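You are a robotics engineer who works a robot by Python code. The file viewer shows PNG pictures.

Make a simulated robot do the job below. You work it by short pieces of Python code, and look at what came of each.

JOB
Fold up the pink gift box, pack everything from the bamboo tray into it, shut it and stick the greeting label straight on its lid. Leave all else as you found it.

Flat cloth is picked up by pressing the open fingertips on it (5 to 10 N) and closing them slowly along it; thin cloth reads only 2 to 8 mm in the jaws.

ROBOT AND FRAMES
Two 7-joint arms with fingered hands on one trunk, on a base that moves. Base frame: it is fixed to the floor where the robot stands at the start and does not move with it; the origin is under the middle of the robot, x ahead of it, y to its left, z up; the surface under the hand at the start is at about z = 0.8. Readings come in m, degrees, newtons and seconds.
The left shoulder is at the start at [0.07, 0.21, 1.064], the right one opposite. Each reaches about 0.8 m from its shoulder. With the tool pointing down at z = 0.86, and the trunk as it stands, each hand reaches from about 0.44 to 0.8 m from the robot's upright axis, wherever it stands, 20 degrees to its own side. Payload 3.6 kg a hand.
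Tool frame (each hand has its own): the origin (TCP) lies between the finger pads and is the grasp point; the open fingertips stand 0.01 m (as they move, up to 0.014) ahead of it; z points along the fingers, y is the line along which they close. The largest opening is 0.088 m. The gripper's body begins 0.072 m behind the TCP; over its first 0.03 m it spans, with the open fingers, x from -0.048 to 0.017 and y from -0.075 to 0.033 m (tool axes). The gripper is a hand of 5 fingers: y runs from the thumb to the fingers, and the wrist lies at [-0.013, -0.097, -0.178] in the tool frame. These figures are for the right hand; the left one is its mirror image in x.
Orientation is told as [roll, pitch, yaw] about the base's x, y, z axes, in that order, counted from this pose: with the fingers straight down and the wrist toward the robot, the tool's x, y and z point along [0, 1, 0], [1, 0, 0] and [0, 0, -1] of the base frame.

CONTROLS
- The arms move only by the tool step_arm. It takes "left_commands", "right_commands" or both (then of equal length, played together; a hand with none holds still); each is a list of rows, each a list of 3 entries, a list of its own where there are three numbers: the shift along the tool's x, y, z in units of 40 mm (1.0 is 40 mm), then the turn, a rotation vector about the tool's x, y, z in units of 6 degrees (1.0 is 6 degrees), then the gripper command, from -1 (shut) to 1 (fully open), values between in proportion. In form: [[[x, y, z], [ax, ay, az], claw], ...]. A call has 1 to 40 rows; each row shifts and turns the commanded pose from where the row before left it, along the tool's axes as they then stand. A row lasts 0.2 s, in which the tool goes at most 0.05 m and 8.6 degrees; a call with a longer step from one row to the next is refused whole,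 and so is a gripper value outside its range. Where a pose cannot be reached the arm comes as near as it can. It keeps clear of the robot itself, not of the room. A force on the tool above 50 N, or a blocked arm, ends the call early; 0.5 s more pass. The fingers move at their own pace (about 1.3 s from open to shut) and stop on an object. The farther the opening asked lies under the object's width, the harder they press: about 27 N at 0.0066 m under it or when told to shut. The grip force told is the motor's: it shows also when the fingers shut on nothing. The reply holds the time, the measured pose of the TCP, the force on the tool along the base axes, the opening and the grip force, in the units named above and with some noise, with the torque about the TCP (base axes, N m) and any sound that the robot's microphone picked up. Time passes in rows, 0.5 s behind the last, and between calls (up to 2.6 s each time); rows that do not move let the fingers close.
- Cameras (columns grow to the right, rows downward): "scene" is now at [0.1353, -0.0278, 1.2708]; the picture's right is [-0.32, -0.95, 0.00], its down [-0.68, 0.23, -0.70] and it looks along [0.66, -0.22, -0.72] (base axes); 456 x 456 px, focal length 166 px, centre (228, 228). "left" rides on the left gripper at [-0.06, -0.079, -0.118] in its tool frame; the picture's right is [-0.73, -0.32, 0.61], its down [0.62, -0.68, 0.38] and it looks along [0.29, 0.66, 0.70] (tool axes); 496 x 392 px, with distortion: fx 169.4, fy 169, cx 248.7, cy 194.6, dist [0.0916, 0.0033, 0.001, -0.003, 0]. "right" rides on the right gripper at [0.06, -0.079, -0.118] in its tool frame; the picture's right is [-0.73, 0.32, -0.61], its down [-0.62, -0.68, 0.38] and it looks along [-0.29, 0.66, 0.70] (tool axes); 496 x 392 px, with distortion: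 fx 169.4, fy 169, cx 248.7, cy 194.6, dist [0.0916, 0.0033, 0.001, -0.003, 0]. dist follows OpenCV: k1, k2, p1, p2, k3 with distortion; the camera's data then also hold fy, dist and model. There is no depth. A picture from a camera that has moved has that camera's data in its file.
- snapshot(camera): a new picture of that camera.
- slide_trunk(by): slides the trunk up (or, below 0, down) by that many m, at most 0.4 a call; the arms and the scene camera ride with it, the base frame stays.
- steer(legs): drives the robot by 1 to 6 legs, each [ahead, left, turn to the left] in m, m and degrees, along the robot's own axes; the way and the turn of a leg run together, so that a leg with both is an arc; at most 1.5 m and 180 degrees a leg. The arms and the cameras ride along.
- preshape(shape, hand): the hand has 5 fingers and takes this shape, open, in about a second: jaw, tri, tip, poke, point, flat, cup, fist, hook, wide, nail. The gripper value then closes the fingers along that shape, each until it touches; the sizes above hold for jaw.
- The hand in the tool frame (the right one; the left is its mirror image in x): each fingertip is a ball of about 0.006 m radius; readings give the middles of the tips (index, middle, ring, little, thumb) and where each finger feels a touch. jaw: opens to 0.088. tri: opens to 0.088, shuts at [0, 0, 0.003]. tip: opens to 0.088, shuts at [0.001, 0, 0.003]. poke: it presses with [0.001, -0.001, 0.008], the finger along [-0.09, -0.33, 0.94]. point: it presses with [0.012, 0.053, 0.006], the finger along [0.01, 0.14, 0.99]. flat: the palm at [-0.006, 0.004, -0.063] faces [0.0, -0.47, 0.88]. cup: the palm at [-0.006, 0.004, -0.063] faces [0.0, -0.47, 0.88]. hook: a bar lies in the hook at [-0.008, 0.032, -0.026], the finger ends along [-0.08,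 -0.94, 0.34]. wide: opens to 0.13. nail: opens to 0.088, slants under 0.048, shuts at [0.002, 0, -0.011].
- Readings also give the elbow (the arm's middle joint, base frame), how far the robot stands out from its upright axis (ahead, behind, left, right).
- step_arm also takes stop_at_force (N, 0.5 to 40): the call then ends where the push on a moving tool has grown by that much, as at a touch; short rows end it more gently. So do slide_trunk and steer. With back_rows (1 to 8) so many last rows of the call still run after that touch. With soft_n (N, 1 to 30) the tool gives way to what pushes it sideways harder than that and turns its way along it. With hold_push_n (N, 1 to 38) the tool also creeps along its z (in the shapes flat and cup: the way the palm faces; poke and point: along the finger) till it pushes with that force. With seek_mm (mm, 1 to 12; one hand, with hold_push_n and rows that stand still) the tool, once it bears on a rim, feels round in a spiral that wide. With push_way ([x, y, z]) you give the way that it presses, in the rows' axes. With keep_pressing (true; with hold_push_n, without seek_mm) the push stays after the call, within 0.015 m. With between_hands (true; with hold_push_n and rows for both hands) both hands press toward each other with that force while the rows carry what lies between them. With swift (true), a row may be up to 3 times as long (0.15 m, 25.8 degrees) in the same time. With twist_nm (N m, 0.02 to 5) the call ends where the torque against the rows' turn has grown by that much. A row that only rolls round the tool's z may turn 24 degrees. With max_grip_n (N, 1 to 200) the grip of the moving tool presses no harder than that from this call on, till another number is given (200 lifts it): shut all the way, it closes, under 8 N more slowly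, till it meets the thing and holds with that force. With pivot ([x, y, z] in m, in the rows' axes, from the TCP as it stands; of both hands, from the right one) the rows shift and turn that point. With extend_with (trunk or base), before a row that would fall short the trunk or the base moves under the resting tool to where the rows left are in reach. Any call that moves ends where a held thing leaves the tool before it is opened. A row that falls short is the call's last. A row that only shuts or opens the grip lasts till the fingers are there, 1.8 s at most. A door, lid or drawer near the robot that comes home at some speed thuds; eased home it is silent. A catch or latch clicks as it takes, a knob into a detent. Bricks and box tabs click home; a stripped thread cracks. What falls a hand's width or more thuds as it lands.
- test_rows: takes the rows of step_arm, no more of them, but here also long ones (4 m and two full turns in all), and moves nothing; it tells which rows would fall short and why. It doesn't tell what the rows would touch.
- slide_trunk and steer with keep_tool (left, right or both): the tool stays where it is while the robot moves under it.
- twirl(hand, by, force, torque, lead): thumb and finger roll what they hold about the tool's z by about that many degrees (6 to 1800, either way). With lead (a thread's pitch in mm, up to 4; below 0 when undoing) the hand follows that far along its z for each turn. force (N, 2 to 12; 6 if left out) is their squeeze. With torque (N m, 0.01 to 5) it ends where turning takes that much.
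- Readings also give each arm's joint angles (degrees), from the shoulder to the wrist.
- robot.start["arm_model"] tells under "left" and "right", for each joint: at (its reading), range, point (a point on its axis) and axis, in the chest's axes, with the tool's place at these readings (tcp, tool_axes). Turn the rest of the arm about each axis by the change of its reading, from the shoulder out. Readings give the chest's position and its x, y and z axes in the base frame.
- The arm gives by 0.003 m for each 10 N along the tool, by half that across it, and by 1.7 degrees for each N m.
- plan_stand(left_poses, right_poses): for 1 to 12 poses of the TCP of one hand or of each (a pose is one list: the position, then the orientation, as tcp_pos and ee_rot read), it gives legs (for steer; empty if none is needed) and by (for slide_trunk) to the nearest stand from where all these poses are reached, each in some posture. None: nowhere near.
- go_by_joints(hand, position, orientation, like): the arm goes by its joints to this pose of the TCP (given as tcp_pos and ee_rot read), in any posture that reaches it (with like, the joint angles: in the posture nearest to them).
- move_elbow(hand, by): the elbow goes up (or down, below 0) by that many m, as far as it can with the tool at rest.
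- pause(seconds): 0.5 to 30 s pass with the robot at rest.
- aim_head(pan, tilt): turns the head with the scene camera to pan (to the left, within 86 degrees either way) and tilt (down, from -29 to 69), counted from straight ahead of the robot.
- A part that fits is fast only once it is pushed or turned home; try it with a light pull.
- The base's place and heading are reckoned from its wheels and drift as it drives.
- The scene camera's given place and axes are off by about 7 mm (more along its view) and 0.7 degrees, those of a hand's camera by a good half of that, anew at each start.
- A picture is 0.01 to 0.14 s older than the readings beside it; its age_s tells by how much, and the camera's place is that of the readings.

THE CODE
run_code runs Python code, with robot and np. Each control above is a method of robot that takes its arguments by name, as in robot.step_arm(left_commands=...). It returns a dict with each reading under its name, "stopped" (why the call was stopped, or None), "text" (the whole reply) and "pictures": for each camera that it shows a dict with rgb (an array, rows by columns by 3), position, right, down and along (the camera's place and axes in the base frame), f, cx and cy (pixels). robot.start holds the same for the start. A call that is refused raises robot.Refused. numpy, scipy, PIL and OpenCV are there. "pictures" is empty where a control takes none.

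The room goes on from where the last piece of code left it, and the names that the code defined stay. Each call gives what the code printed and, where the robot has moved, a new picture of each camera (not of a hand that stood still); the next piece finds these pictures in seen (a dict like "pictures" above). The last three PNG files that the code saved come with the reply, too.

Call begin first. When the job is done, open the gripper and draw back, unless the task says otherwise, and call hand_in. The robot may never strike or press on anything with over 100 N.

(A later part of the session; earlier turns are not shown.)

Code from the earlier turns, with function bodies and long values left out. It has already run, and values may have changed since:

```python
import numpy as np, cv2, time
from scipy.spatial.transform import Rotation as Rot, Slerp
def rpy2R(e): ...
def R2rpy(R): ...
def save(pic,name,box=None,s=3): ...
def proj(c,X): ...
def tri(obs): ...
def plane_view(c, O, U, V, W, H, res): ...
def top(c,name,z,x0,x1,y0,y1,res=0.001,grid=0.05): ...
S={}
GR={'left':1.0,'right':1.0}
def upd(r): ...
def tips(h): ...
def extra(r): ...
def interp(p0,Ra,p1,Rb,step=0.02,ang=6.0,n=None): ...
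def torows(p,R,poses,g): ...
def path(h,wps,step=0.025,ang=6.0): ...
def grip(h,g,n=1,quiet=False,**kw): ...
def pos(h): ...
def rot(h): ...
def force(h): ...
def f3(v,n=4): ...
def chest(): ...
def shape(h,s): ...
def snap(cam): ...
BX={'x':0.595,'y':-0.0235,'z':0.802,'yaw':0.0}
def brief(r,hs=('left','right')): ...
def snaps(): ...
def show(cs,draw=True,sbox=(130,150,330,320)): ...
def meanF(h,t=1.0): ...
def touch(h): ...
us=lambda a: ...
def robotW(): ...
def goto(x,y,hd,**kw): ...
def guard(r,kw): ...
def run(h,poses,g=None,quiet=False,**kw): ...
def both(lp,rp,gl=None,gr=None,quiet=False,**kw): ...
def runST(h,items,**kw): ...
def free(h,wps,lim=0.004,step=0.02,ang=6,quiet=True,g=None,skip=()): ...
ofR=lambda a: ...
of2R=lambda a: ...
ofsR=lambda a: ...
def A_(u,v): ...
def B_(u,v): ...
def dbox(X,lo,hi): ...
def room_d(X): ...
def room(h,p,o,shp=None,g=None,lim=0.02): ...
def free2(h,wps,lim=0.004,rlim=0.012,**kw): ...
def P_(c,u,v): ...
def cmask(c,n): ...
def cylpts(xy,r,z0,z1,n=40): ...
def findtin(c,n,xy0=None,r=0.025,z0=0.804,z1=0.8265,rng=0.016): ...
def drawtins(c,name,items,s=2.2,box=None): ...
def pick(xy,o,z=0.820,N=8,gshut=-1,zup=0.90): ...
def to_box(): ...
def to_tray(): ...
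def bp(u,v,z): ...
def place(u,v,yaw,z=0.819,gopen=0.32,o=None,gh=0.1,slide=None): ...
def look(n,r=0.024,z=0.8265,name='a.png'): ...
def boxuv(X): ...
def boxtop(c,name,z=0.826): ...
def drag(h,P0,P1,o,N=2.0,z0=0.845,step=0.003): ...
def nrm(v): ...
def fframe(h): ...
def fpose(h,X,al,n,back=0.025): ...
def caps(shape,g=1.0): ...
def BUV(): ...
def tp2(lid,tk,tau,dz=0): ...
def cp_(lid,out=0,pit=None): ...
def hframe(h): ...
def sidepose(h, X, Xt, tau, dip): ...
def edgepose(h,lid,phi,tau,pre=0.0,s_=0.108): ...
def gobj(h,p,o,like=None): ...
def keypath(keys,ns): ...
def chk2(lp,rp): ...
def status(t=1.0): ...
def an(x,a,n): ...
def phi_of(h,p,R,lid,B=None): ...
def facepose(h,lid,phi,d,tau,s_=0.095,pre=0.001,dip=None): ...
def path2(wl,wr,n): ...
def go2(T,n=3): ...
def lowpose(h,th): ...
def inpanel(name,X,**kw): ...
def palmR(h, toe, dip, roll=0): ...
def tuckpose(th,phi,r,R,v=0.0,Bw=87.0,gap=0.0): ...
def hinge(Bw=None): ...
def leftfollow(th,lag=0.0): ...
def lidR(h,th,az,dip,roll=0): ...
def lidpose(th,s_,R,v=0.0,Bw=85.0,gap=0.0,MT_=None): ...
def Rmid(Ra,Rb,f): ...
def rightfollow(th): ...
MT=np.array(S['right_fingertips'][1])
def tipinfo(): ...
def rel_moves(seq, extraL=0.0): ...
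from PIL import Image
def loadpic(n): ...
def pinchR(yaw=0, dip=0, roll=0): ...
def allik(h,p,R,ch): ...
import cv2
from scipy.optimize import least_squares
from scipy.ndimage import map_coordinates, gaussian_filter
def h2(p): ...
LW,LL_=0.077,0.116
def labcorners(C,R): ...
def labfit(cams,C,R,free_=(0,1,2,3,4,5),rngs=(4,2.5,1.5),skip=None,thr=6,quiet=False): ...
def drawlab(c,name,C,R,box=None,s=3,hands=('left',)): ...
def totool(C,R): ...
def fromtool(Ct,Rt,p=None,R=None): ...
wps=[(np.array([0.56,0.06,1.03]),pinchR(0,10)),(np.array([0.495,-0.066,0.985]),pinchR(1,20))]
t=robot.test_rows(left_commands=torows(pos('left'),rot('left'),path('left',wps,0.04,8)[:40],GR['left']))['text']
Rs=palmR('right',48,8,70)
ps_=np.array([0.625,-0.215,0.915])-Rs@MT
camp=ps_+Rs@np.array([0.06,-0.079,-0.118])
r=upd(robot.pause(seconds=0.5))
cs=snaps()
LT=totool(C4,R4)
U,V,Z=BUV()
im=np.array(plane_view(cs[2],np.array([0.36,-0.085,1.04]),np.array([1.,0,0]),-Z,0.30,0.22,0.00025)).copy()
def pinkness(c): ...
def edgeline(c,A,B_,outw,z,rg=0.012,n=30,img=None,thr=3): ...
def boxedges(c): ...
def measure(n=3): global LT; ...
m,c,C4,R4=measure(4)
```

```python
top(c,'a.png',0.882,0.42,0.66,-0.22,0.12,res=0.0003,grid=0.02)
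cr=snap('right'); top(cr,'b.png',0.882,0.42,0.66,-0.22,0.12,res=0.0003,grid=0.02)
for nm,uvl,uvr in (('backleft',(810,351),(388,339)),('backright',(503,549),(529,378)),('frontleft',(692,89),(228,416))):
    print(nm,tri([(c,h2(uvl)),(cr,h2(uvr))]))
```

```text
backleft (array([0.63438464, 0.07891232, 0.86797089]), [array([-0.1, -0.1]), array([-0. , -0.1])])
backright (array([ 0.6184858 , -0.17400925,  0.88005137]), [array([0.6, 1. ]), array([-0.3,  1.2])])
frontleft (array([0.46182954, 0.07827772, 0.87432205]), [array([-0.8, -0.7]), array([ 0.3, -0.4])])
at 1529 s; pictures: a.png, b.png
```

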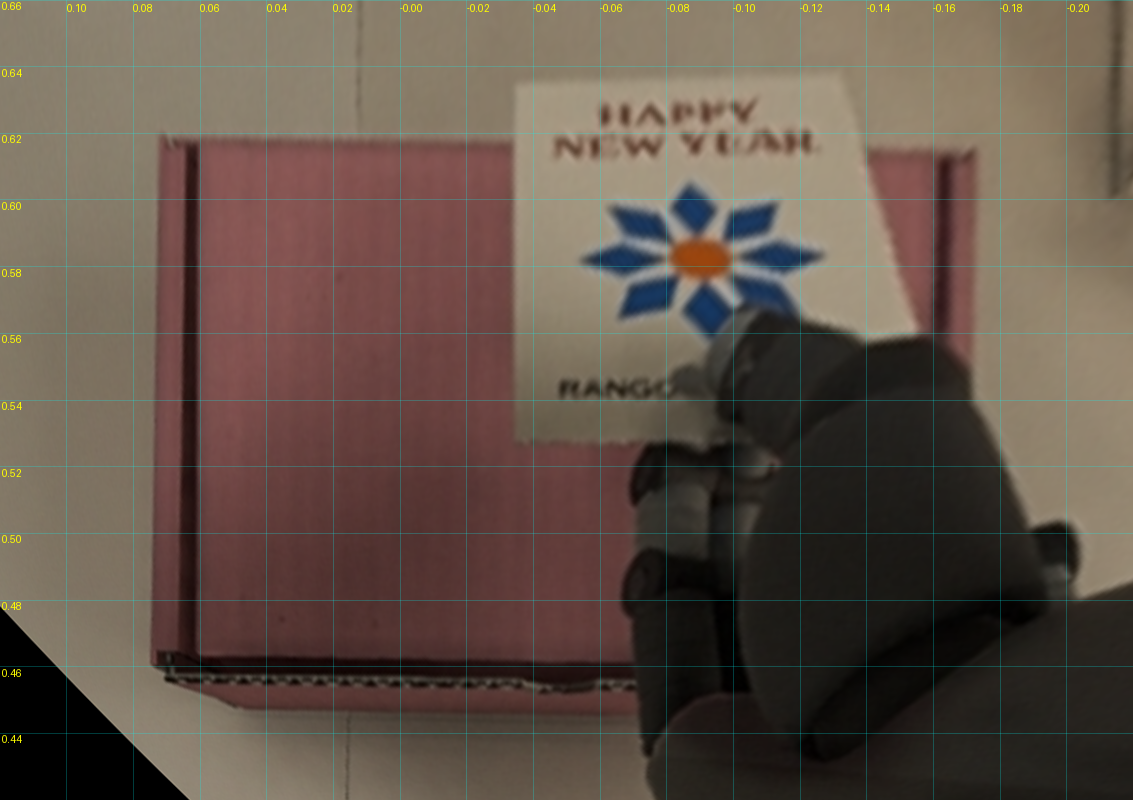

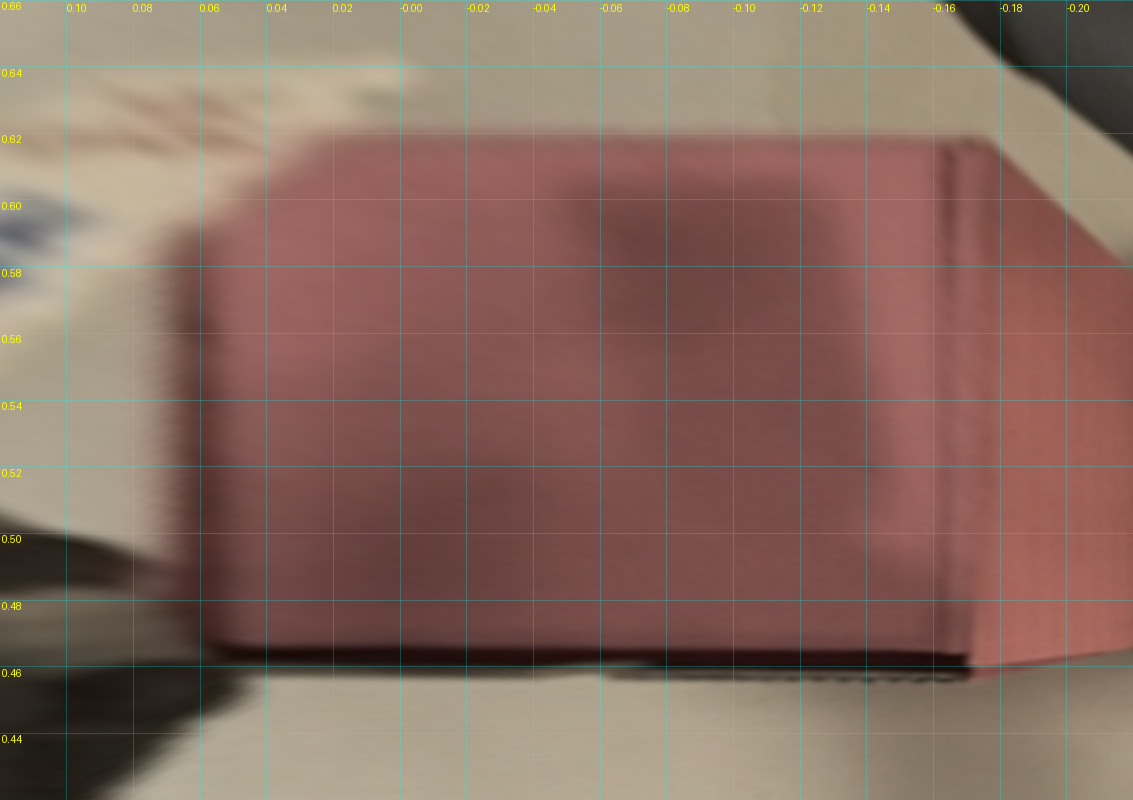

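```python
BX.update(x=0.5400,y=-0.049,yaw=-0.9)
U,V,Z=BUV()
FEt=np.array([0.5985,-0.0694,0.883])
def handfor(FE,yaw=-0.9,pitch=18,roll=0):
    Rl_=Rot.from_euler('ZYX',[yaw,pitch,roll],degrees=True).as_matrix(); C=FE-Rl_[:,0]*LL_/2
    Rh=Rl_@LT[1].T; return C-Rh@LT[0],Rh
Rpin=palmR('right',58,45,20)
MT=np.array(S['right_fingertips'][1]); print(MT)
Xh=FEt-U*0.010+Z*0.065
wps=[(pos('right')+Z*0.08-U*0.02,Rmid(rot('right'),Rpin,0.4)),(Xh-V*0.04+Z*0.01-Rpin@MT,Rpin),(Xh-Rpin@MT,Rpin)]
t=robot.test_rows(right_commands=torows(pos('right'),rot('right'),path('right',wps+[(Xh-Z*0.06-Rpin@MT,Rpin)],0.04,8)[:40],GR['right']))['text']; print(t[:300])
if t.startswith('every'):
    free2('right',wps,lim=0.01)
    p,R=handfor(FEt+Z*0.008)
    run('left',interp(pos('left'),rot('left'),p,R,n=6),quiet=True,stop_at_force=3); print(S.get('stopped'))
    r=upd(robot.pause(seconds=0.5)); brief(r)
    m,c,C4,R4=measure(1)
    drawlab(c,'l.png',C4,R4,None,2,hands=('left','right')); cr=snap('right'); drawlab(cr,'r.png',C4,R4,None,2,hands=('left','right'))
```

```text
[-0.009   0.0893 -0.0156]
every row is in reach
right fingertips at the last pose, as now bent (base frame): [[0.533, -0.207, 0.897], [0.549, -0.218, 0.888], [0.556, -0.236, 0.892], [0.556, -0.261, 0.905], [0.5, -0.206, 0.927]]
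None
L p [0.5012, -0.0699, 0.9243] r [-7.4, 69.8, 174.0] F [0.8, 0.6, 0.9] gap 0.0002 q [74, 16, -118, 97, 34, -70, -71] el [0.35, 0.16, 1.23]
R p [0.5255, -0.1347, 0.9594] r [6.6, 17.5, 53.2] F [0.1, -0.2, 0.2] gap 0.0805 q [75, 17, -97, 69, 88, -55, -3] el [0.32, -0.38, 1.24]
   >> ['left_mean force: [-0.01, -0.14, 0.0]', 'left_touch: [[-0.0077, -0.0001, 0.0031], [0.0066, -0.0006, 0.0022], -, -, [0.001, -0.0013, 0.0019]]', 'right_mean force: [-0.09, -0.06, -0.19]']
box yaw back -0.82 left -0.87 corner [0.6151, 0.0706] | label [0.73, 17.52, -0.47] far edge [0.6006, -0.0671, 0.8931] intool [-0.98, -2.55, -2.79]
at 1535 s; pictures: scene, right, left, l.png, r.png
```

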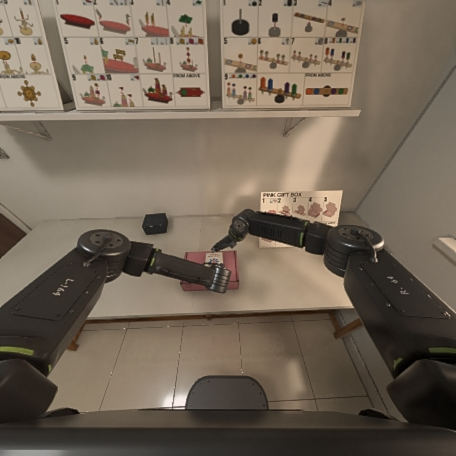

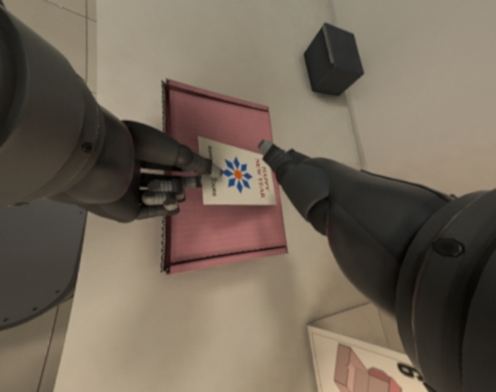

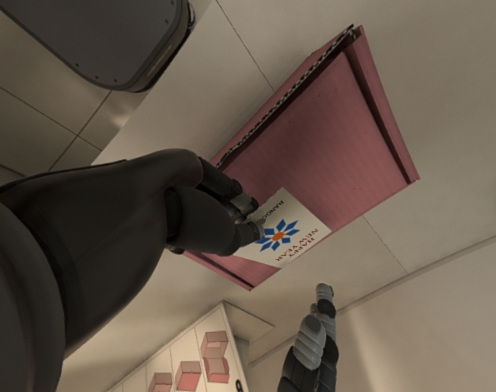

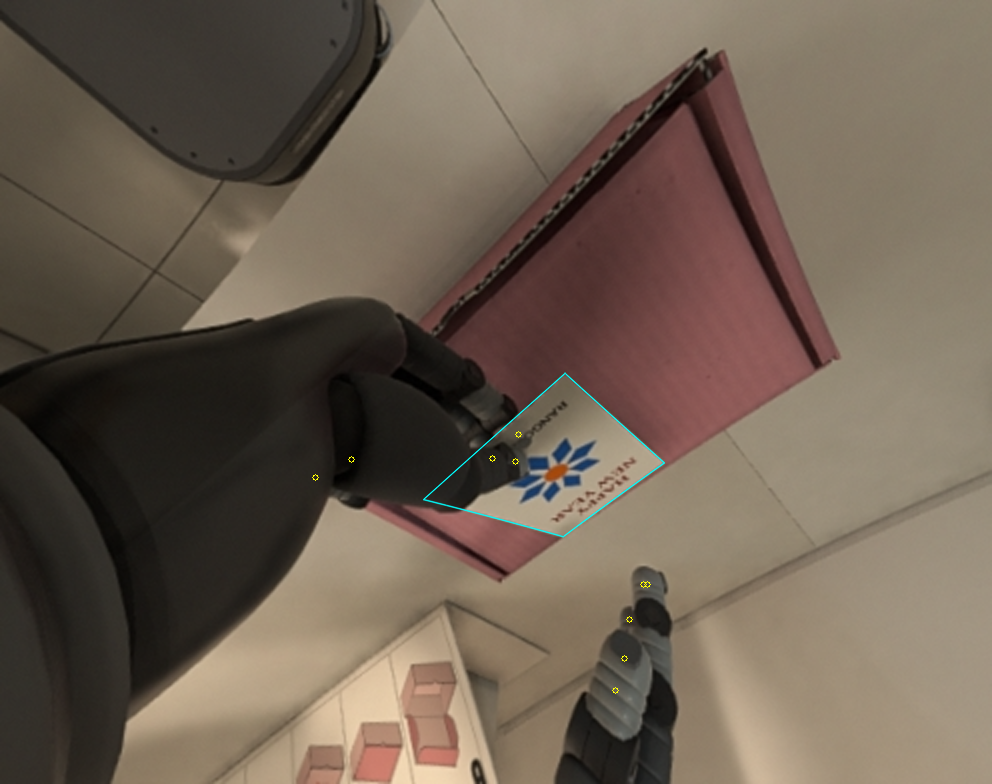

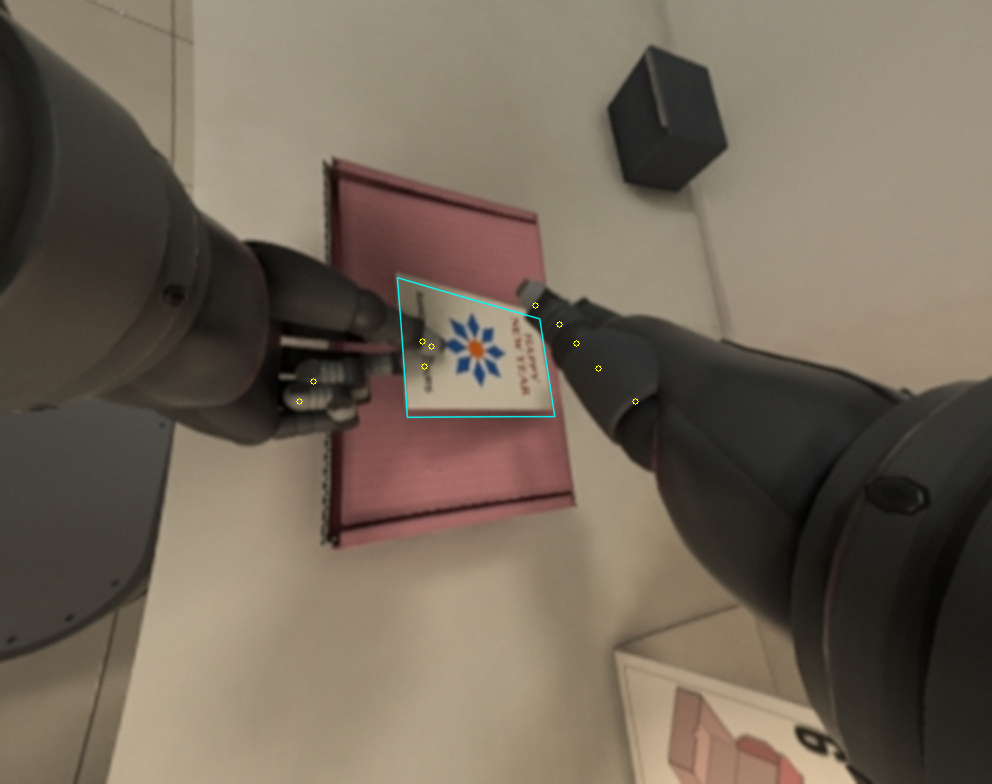

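```python
p,R=handfor(FEt+Z*0.003,pitch=17.5)
run('left',interp(pos('left'),rot('left'),p,R,n=4),quiet=True,stop_at_force=3); print(S.get('stopped'))
m,c,C4,R4=measure(1)
p,R=handfor(FEt+Z*0.0,pitch=17.5)
run('left',interp(pos('left'),rot('left'),p,R,n=3),quiet=True,stop_at_force=3); print(S.get('stopped'))
r=upd(robot.pause(seconds=0.5)); brief(r,('left',))
m,c,C4,R4=measure(1)
cr=snap('right'); Cr,Rr2=labfit([cr],C4,R4,rngs=(5,3,1.5),thr=4); print(f3(Cr+Rr2[:,0]*LL_/2,4))
drawlab(c,'l.png',C4,R4,(170,130,400,320),4,hands=()); drawlab(cr,'r.png',Cr,Rr2,(130,60,320,290),4,hands=())
```

```text
None
box yaw back -0.83 left -0.93 corner [0.6133, 0.0702] | label [-0.84, 17.28, -0.48] far edge [0.5967, -0.0694, 0.8853] intool [-0.7, -2.94, -3.28]
None
L p [0.5006, -0.0697, 0.9157] r [-9.8, 69.5, 169.8] F [-0.8, -0.1, -1.0] gap 0.0002 q [74, 16, -120, 96, 33, -69, -72] el [0.35, 0.16, 1.22]
   >> ['left_mean force: [-0.39, -0.22, -0.25]', 'left_touch: [[-0.0061, -0.0009, 0.0035], [0.0097, -0.001, 0.0023], -, -, [0.0009, -0.0018, 0.0022]]', 'right_mean force: [-0.33, 0.17, 0.08]']
box yaw back -1.04 left -0.90 corner [0.6149, 0.0704] | label [-1.7, 17.51, 0.61] far edge [0.5988, -0.0715, 0.8838] intool [-1.69, -2.78, -2.36]
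label [0.5435, -0.065, 0.9007] yaw,pitch,roll [-1.23, 18.06, 0.69] n 86 med 0.22
[0.5986, -0.0662, 0.8827]
at 1539 s; pictures: scene, left, l.png, r.png
```

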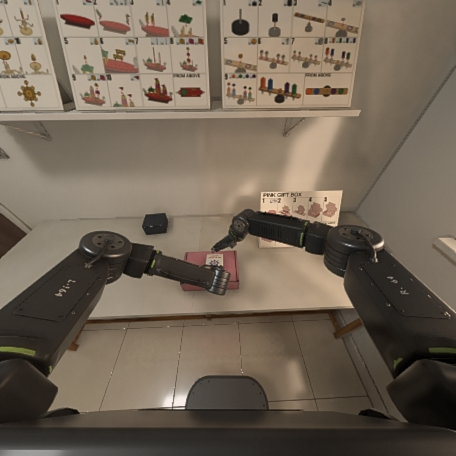

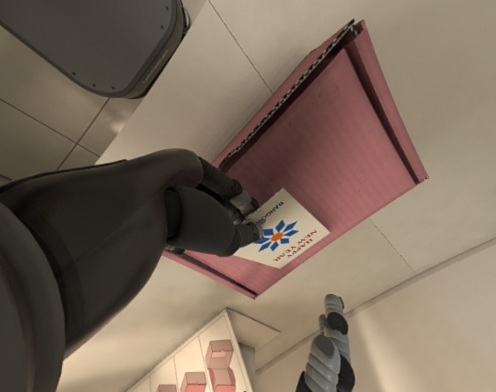

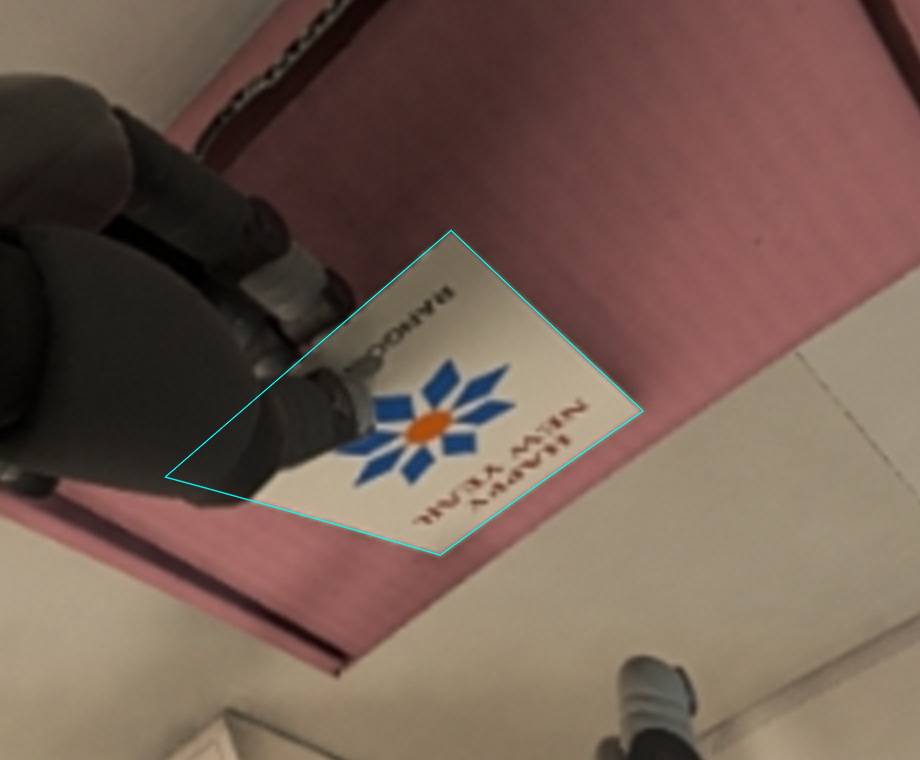

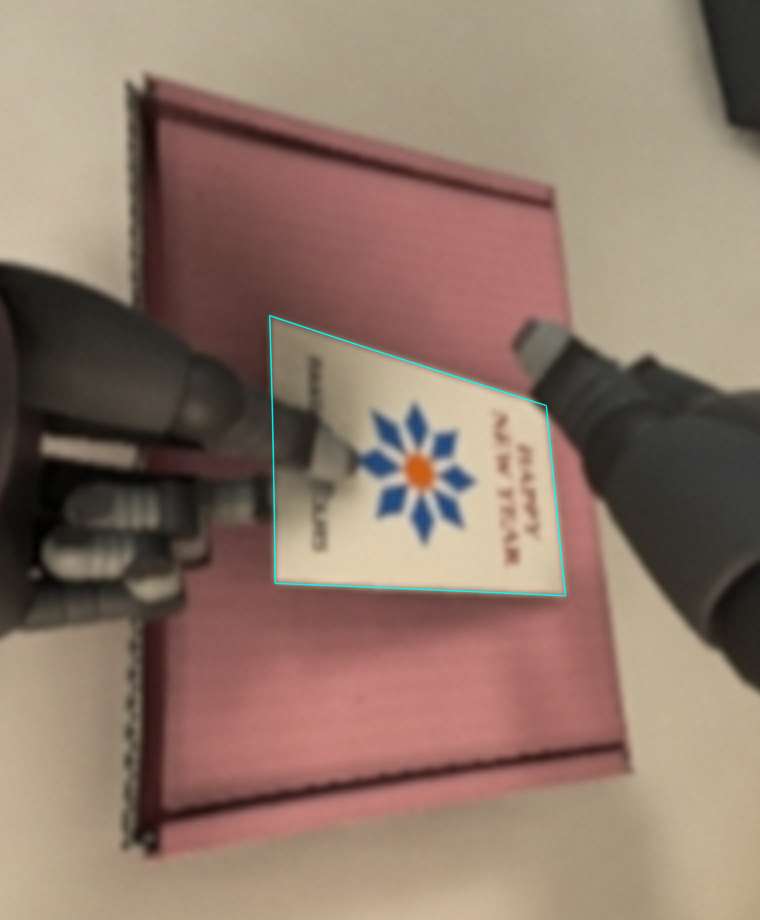

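```python
Rz=Rot.from_euler('z',0.5,degrees=True).as_matrix(); FE=C4+R4[:,0]*LL_/2
p=FE+Rz@(pos('left')-FE)-Z*0.0015+V*0.0005
run('left',interp(pos('left'),rot('left'),p,Rz@rot('left'),n=2),quiet=True,stop_at_force=3)
Xp=np.array([0.5875,-0.0665,0.8925])
run('right',interp(pos('right'),rot('right'),Xp+Z*0.010-Rpin@MT,Rpin,n=5),quiet=True,stop_at_force=3); print(S.get('stopped'))
m,c,C4,R4=measure(1)
drawlab(c,'l.png',C4,R4,(170,130,400,320),4,hands=('right',))
cr=snap('right'); Cr,Rr2=labfit([cr],Cr,Rr2,rngs=(5,3,1.5),thr=4); print(f3(Cr+Rr2[:,0]*LL_/2,4))
print([f3(Rr2.T@(t-Cr),4) for t in tips('right')]); print([f3(R4.T@(t-C4),4) for t in tips('right')])
drawlab(cr,'r.png',Cr,Rr2,(130,20,360,290),3,hands=('right',))
```

```text
None
box yaw back -0.89 left -0.90 corner [0.6134, 0.0698] | label [-1.38, 18.37, -0.86] far edge [0.5981, -0.0704, 0.8799] intool [-2.1, -1.93, -3.73]
label [0.543, -0.0643, 0.8982] yaw,pitch,roll [-1.07, 18.89, -0.8] n 61 med 0.21
[0.5979, -0.0654, 0.8794]
[[0.0207, 0.0052, 0.0224], [0.0407, -0.0012, 0.0185], [0.0489, -0.0178, 0.0251], [0.0525, -0.0407, 0.0412], [-0.0202, -0.0021, 0.0393]]
[[0.0207, 0.01, 0.0223], [0.0407, 0.0038, 0.0182], [0.049, -0.0128, 0.0247], [0.0529, -0.0357, 0.0409], [-0.02, 0.0025, 0.0396]]
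at 1542 s; pictures: scene, right, l.png, r.png
```

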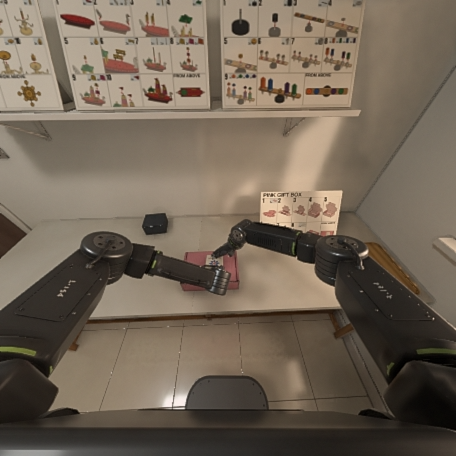

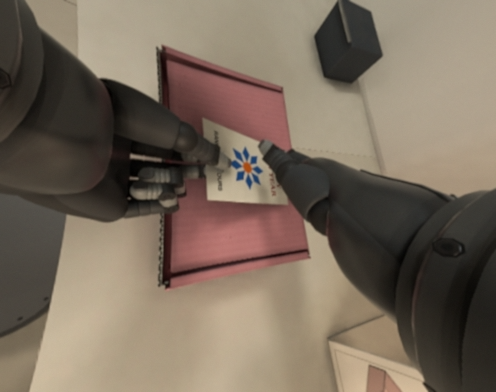

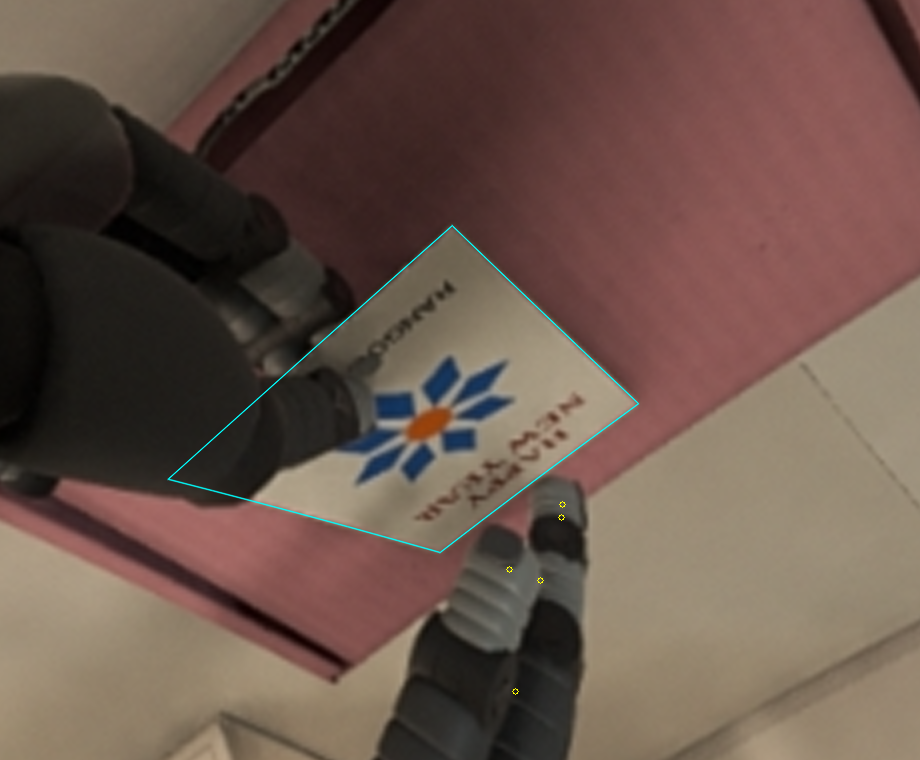

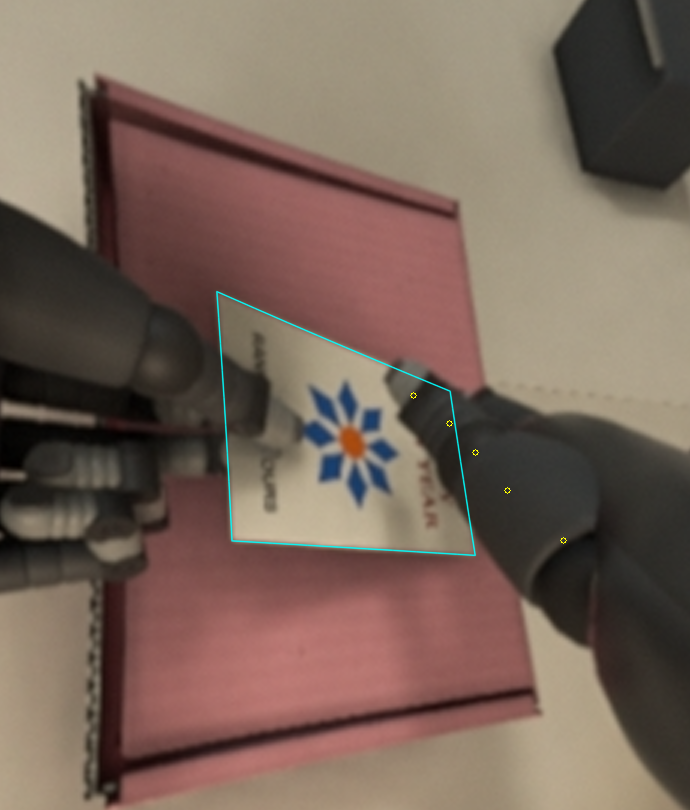

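```python
p0=pos('right')
r=run('right',[(p0-Z*d,Rpin) for d in (0.003,0.006,0.008,0.010,0.011,0.012,0.013,0.014,0.015,0.016,0.017)],quiet=True,stop_at_force=2.0); print(S.get('stopped'),f3(pos('right')-p0,4))
status(0.5)
c=snap('left'); C5,R5=labfit([c],C4,R4,rngs=(4,2.5,1.5),thr=4); print(boxedges(c)[:3],f3(C5+R5[:,0]*LL_/2,4))
print([f3(R5.T@(t-C5),4) for t in tips('right')[:3]])
drawlab(c,'l.png',C5,R5,(170,130,400,320),4,hands=('right',))
```

```text
None [0.0013, 0.0005, -0.0145]
left F(u,v,z) [0.05, 0.21, -0.28] ['left_touch: [[-0.0079, 0.0005, 0.0027], [0.0081, -0.0009, 0.0024], -, -, [0.0011, -0.0013, 0.0021]]'] []
right F(u,v,z) [0.73, 0.61, 2.52] ['right_touch: [-, [-0.0079, 0.0901, -0.0117], -, -, -]'] []
label [0.5422, -0.0687, 0.8979] yaw,pitch,roll [-0.57, 19.43, 0.38] n 65 med 0.08
(np.float64(-0.8609152446052664), np.float64(-0.9019191511938156), array([0.61332615, 0.06971177])) [0.5969, -0.0692, 0.8786]
[[0.0253, 0.0095, 0.008], [0.0447, 0.0031, 0.0045], [0.0536, -0.0134, 0.0116]]
at 1547 s; pictures: scene, right, l.png
```

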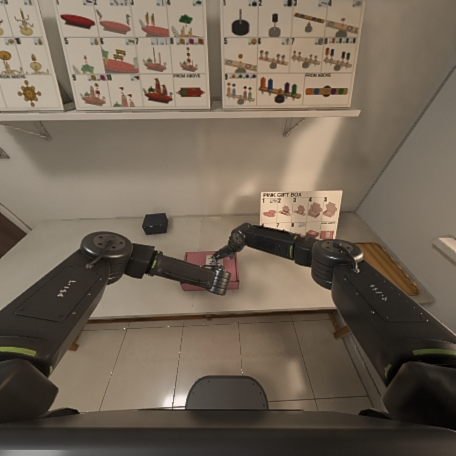

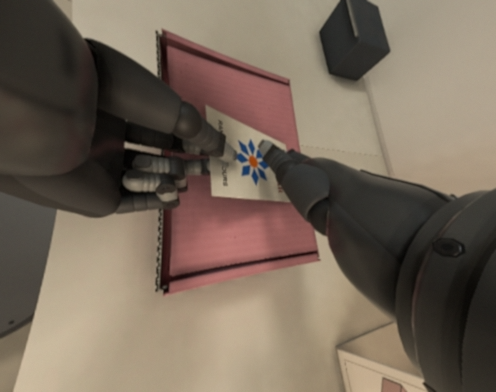

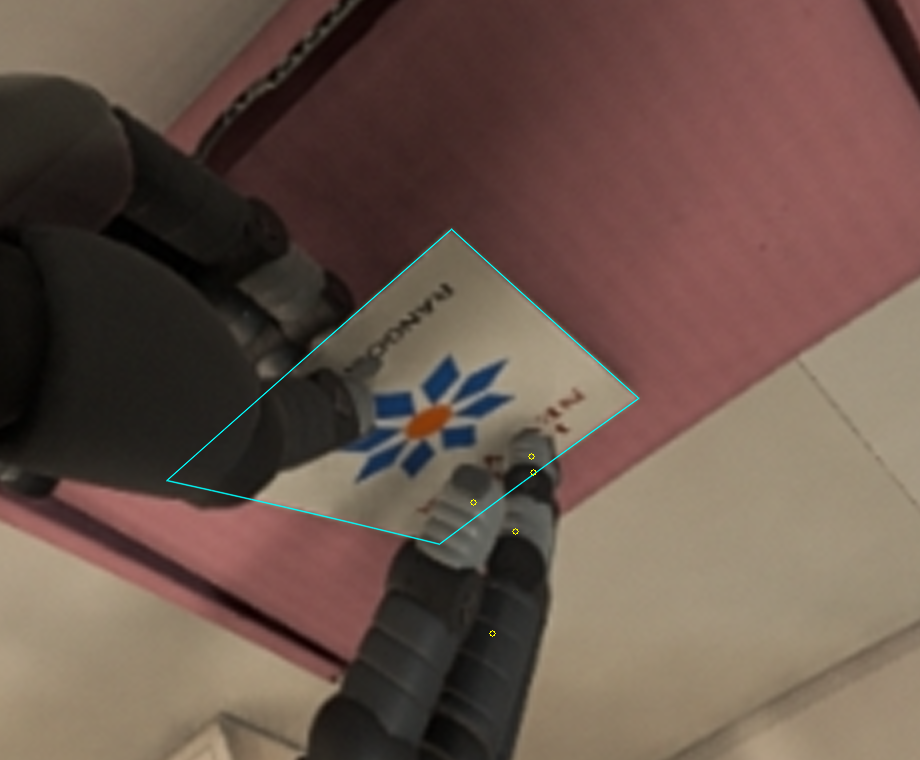

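```python
r=upd(robot.step_arm(right_commands=[[[0,0,0],[0,0,0],GR['right']]]*3,hold_push_n=2.5,keep_pressing=True,push_way=(rot('right').T@[0,0,-1]).tolist()))
print(r['stopped'],f3(force('right'),1))
r=grip('left',-0.8,n=3,quiet=True); print(r['stopped'],S['left_finger_gap'],touch('left'),f3(force('left'),1))
c=snap('left'); C5,R5=labfit([c],C5,R5,rngs=(6,4,2.5,1.5),thr=4); print(f3(C5+R5[:,0]*LL_/2,4))
drawlab(c,'l.png',C5,R5,(170,130,400,320),4,hands=('right',))
status(0.5)
```

```text
None [0.0, -0.4, 2.3]
None 0.0073 [] [0.1, 0.1, 0.3]
label [0.5405, -0.0698, 0.8961] yaw,pitch,roll [-0.51, 17.97, -0.07] n 64 med 0.06
[0.5957, -0.0703, 0.8782]
left F(u,v,z) [0.2, -0.17, -0.26] [] []
right F(u,v,z) [0.16, 0.23, 1.7] [] []
at 1552 s; pictures: scene, left, l.png
```

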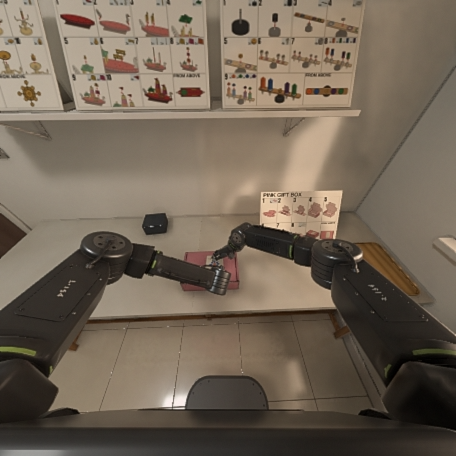

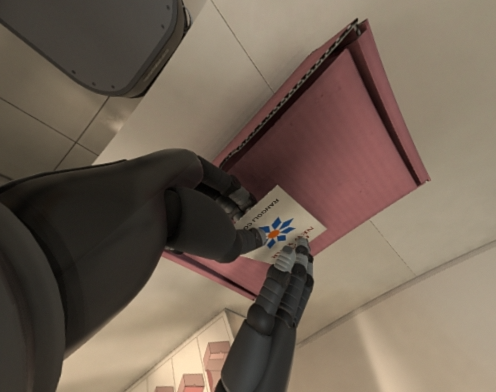

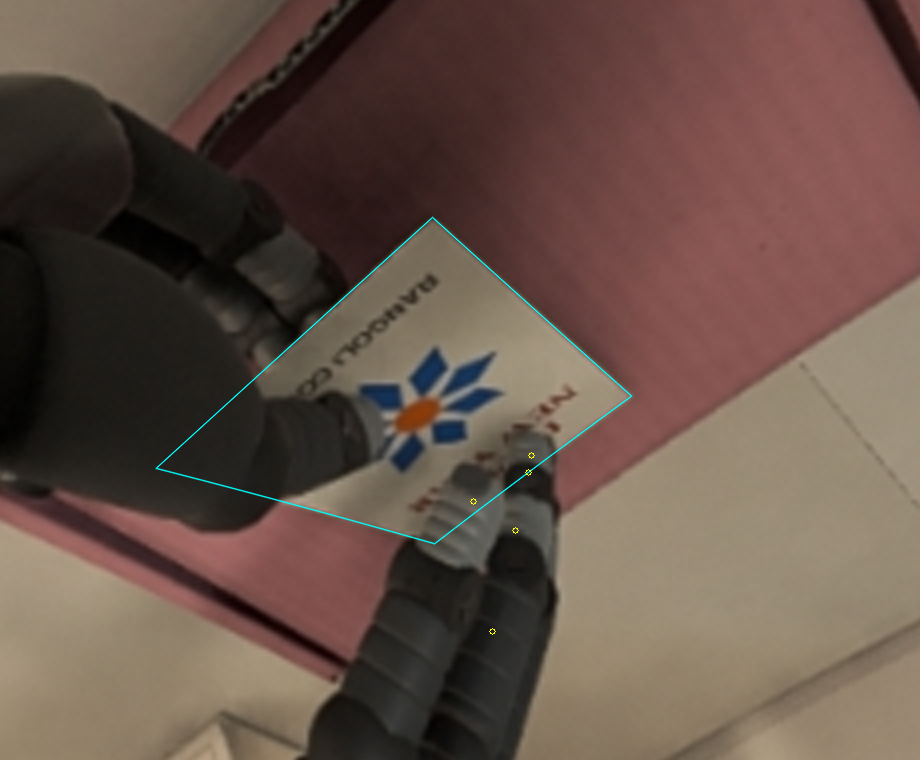

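```python
r=upd(robot.step_arm(right_commands=[[[0,0,0],[0,0,0],GR['right']]]*4,hold_push_n=3.5,keep_pressing=True,push_way=(rot('right').T@[0,0,-1]).tolist()))
print(r['stopped'],f3(meanF('right'),1),touch('right'),[l for l in r['text'].split('\n') if 'press' in l or 'push' in l])
p0=pos('left'); R0_=rot('left')
r=run('left',[(p0-U*0.0025*k,R0_) for k in range(1,15)],quiet=True); print(r['stopped'],extra(r))
status(0.5)
c=snap('left')
Rf=Rot.from_euler('ZYX',[-0.6,-2,0],degrees=True).as_matrix(); Cf=np.array([0.5957,-0.0703,0.879])-Rf[:,0]*LL_/2
C6,R6=labfit([c],Cf,Rf,rngs=(7,4,2.5,1.5),thr=4); print(boxedges(c)[:3],f3(C6+R6[:,0]*LL_/2,4))
drawlab(c,'l.png',C6,R6,(150,100,400,320),4,hands=('right',))
cr=snap('right'); drawlab(cr,'r.png',C6,R6,(130,20,360,300),3,hands=())
```

```text
None [1.0, 0.4, 2.9] ['right_touch: [-, [-0.0089, 0.0892, -0.013], -, -, -]'] ['right_still pressing with: 3.5']
None ['right_still pressing with: 3.5', 'right_touch: [-, [-0.0087, 0.0901, -0.0112], -, -, -]', "left joints allow a turn about the tool's z of: [40.0, -240.0]"]
left F(u,v,z) [-0.08, -0.12, 0.17] [] []
right F(u,v,z) [-0.63, -0.25, 3.11] ['right_touch: [-, [-0.0091, 0.09, -0.0118], -, -, -]'] []
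label [0.5356, -0.0714, 0.8775] yaw,pitch,roll [-0.69, -1.02, 0.19] n 72 med 0.07
(np.float64(-0.9114419538371924), np.float64(-0.7484040489088017), array([0.61342448, 0.07097114])) [0.5936, -0.0721, 0.8785]
at 1560 s; pictures: scene, right, left, l.png, r.png
```

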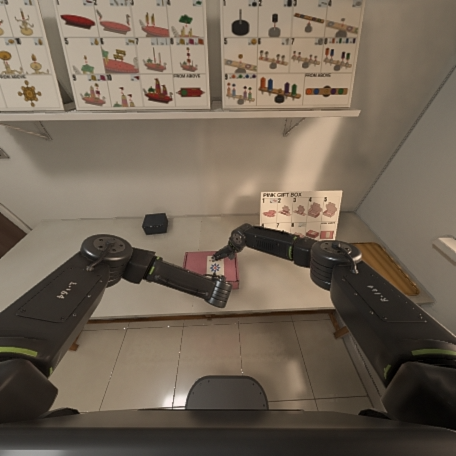

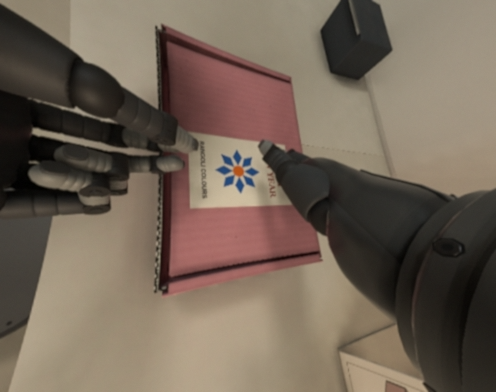

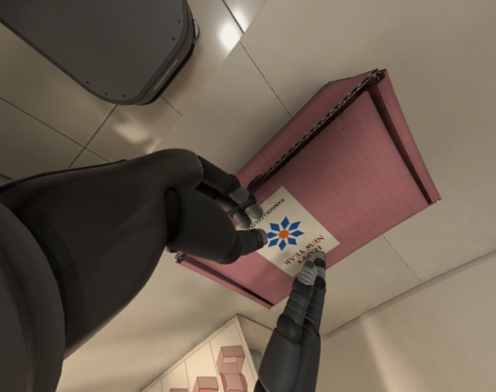

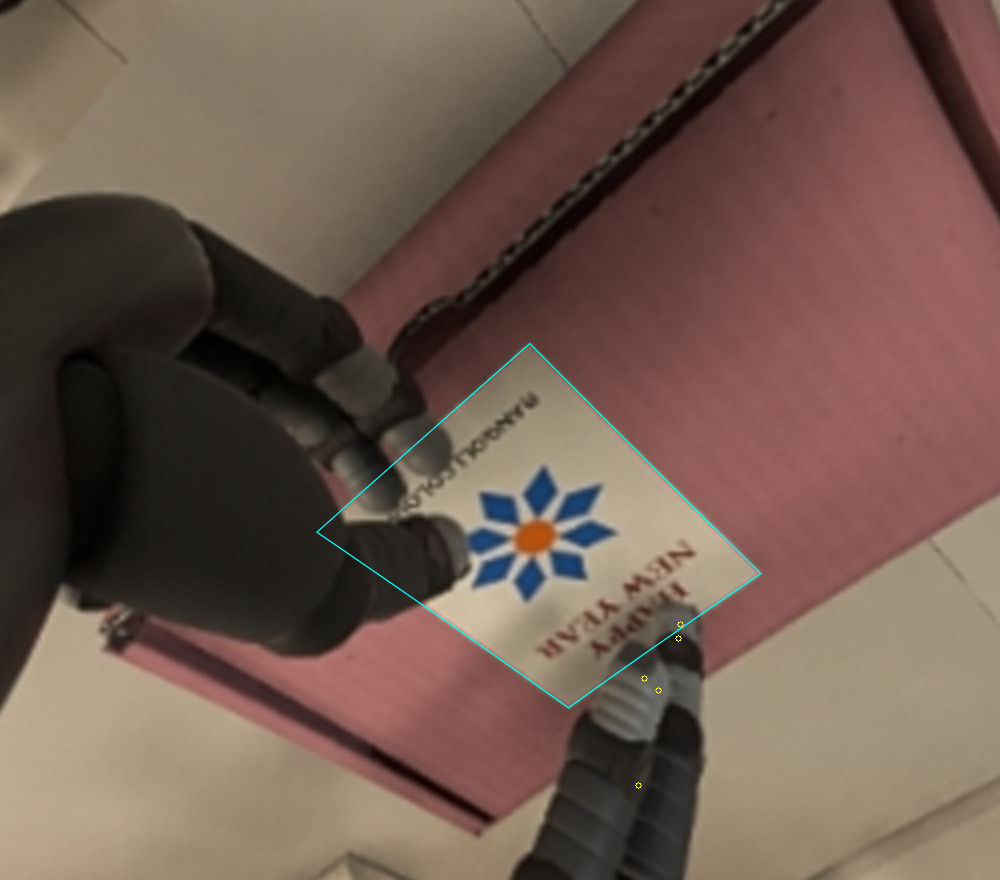

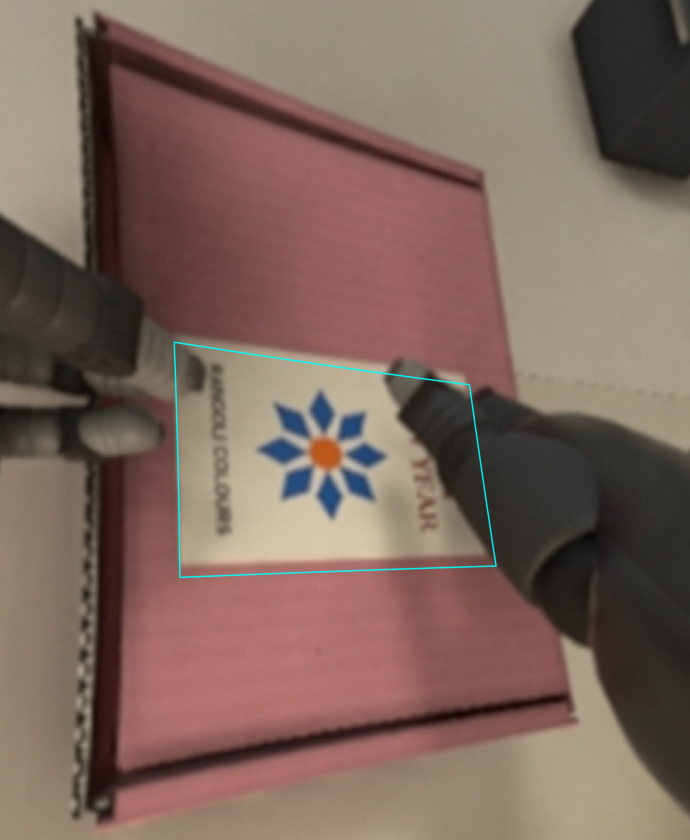

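```python
p0=pos('right'); R0_=rot('right'); X0=tips('right')[1]
r=run('right',[(p0+U*0.001*k,R0_) for k in range(1,6)],quiet=True,hold_push_n=3.0,push_way=(rot('right').T@[0,0,-1]).tolist()); print(r['stopped'],f3(force('right'),1),f3(tips('right')[1]-X0,4))
status(0.5)
c=snap('left'); C7,R7=labfit([c],C6,R6,rngs=(4,2.5,1.5),thr=4); print(boxedges(c)[:3],f3(C7-C6,4))
drawlab(c,'l.png',C7,R7,(150,100,400,320),4,hands=('right',))
```

```text
None [-1.2, 0.1, 2.2] [0.0071, -0.0002, -0.0014]
left F(u,v,z) [0.09, 0.17, 0.13] [] []
right F(u,v,z) [0.98, -0.02, 2.39] ['right_touch: [-, [-0.0092, 0.0903, -0.0132], -, -, -]'] []
label [0.5356, -0.0715, 0.8776] yaw,pitch,roll [-0.71, -1.09, 0.21] n 75 med 0.03
(np.float64(-0.9075270866973363), np.float64(-0.7480185873929504), array([0.61350687, 0.0710068 ])) [0.0, -0.0, 0.0001]
at 1564 s; pictures: scene, right, l.png
```

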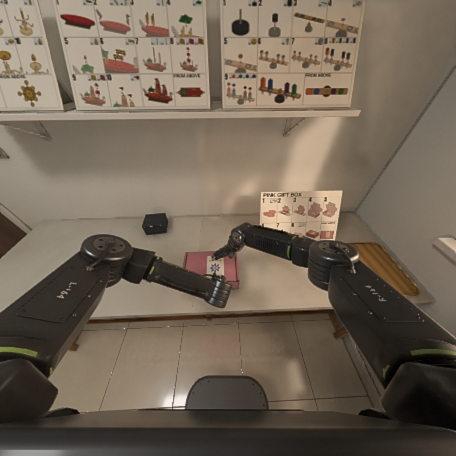

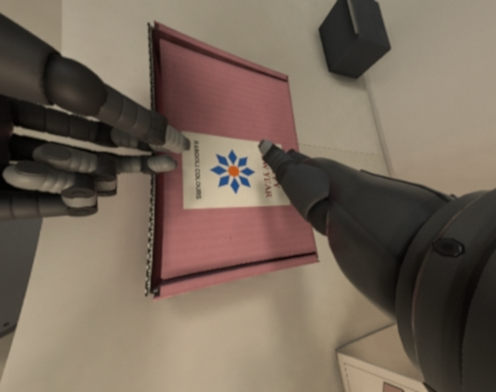

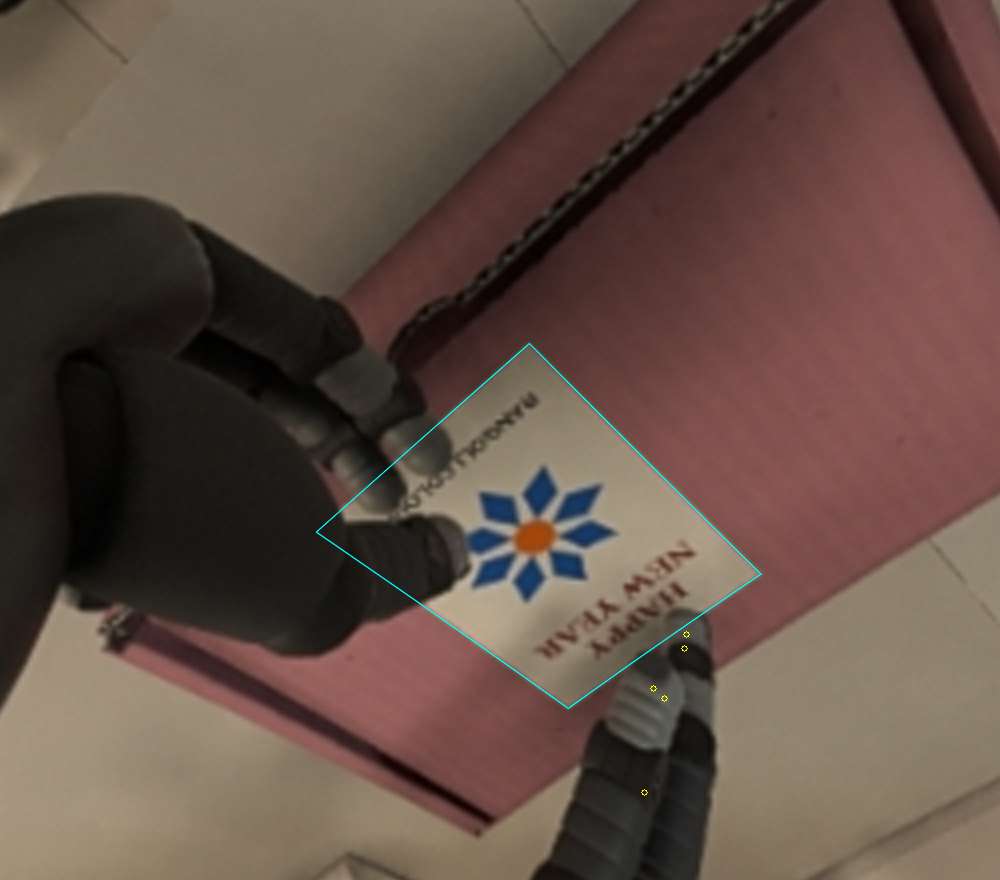

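```python
run('right',[(pos('right')+Z*d,rot('right')) for d in (0.005,0.015,0.035,0.06)],quiet=True)
run('left',path('left',[(pos('left')-U*0.02+Z*0.03,rot('left')),(np.array([0.47,0.06,1.0]),pinchR(-15,22)),(np.array([0.50,0.10,1.0]),pinchR(-25,22))],0.02,5),quiet=True)
grip('left',1,n=2,quiet=True)
shape('right','poke')
PK=np.array([0.001,-0.001,0.008]); dk=np.array([-0.09,-0.33,0.94]); dk/=np.linalg.norm(dk)
Rb=rpy2R([0,0,0]); v_=Rb@dk; ax=np.cross(v_,-Z); Ral=Rot.from_rotvec(ax/np.linalg.norm(ax)*np.arccos(v_@-Z)).as_matrix()@Rb
Rk=Rot.from_euler('z',42,degrees=True).as_matrix()@Ral
LCn=np.array([0.5358,-0.0675,0.8775])
pts=[(0,0),(0.043,0.025),(0.043,0),(0.043,-0.025),(0,-0.026),(-0.043,-0.025),(-0.043,0),(-0.043,0.025),(0,0.026),(0.02,0),(-0.02,0)]
PP_=[LCn+U*a+V*b+Z*a*0.02 for a,b in pts]
print(R2rpy(Rk),S['right_fingertips'],S['right_finger_gap'])
print(robot.test_rows(right_commands=torows(pos('right'),rot('right'),[(PP_[0]+Z*0.04-Rk@PK,Rk)]+[(X-Rk@PK,Rk) for X in PP_],GR['right']))['text'][:300])
brief(S)
```

```text
[  5.46909497 -19.26276941  41.07120505] [[0.0013, 0.004, 0.0038], [-0.0083, -0.004, -0.0368], [-0.0221, -0.006, -0.0402], [-0.0312, -0.0076, -0.0472], [0.0108, 0.0026, -0.0307]] 0.0
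every row is in reach
right fingertips at the last pose, as now bent (base frame): [[0.482, -0.198, 0.882], [0.47, -0.219, 0.917], [0.472, -0.233, 0.919], [0.476, -0.244, 0.923], [0.467, -0.198, 0.915]]
L p [0.4986, 0.0999, 0.9977] r [0.0, 68.3, 155.1] F [0.5, 0.1, 0.0] gap 0.0831 q [90, 60, -124, 119, 40, -41, -118] el [0.25, 0.36, 1.3]
R p [0.5316, -0.1288, 0.9553] r [6.3, 16.8, 53.0] F [-0.5, 0.2, 0.7] gap 0.0 q [73, 16, -95, 66, 87, -55, -4] el [0.32, -0.37, 1.23]
at 1576 s; pictures: scene, right, left
```

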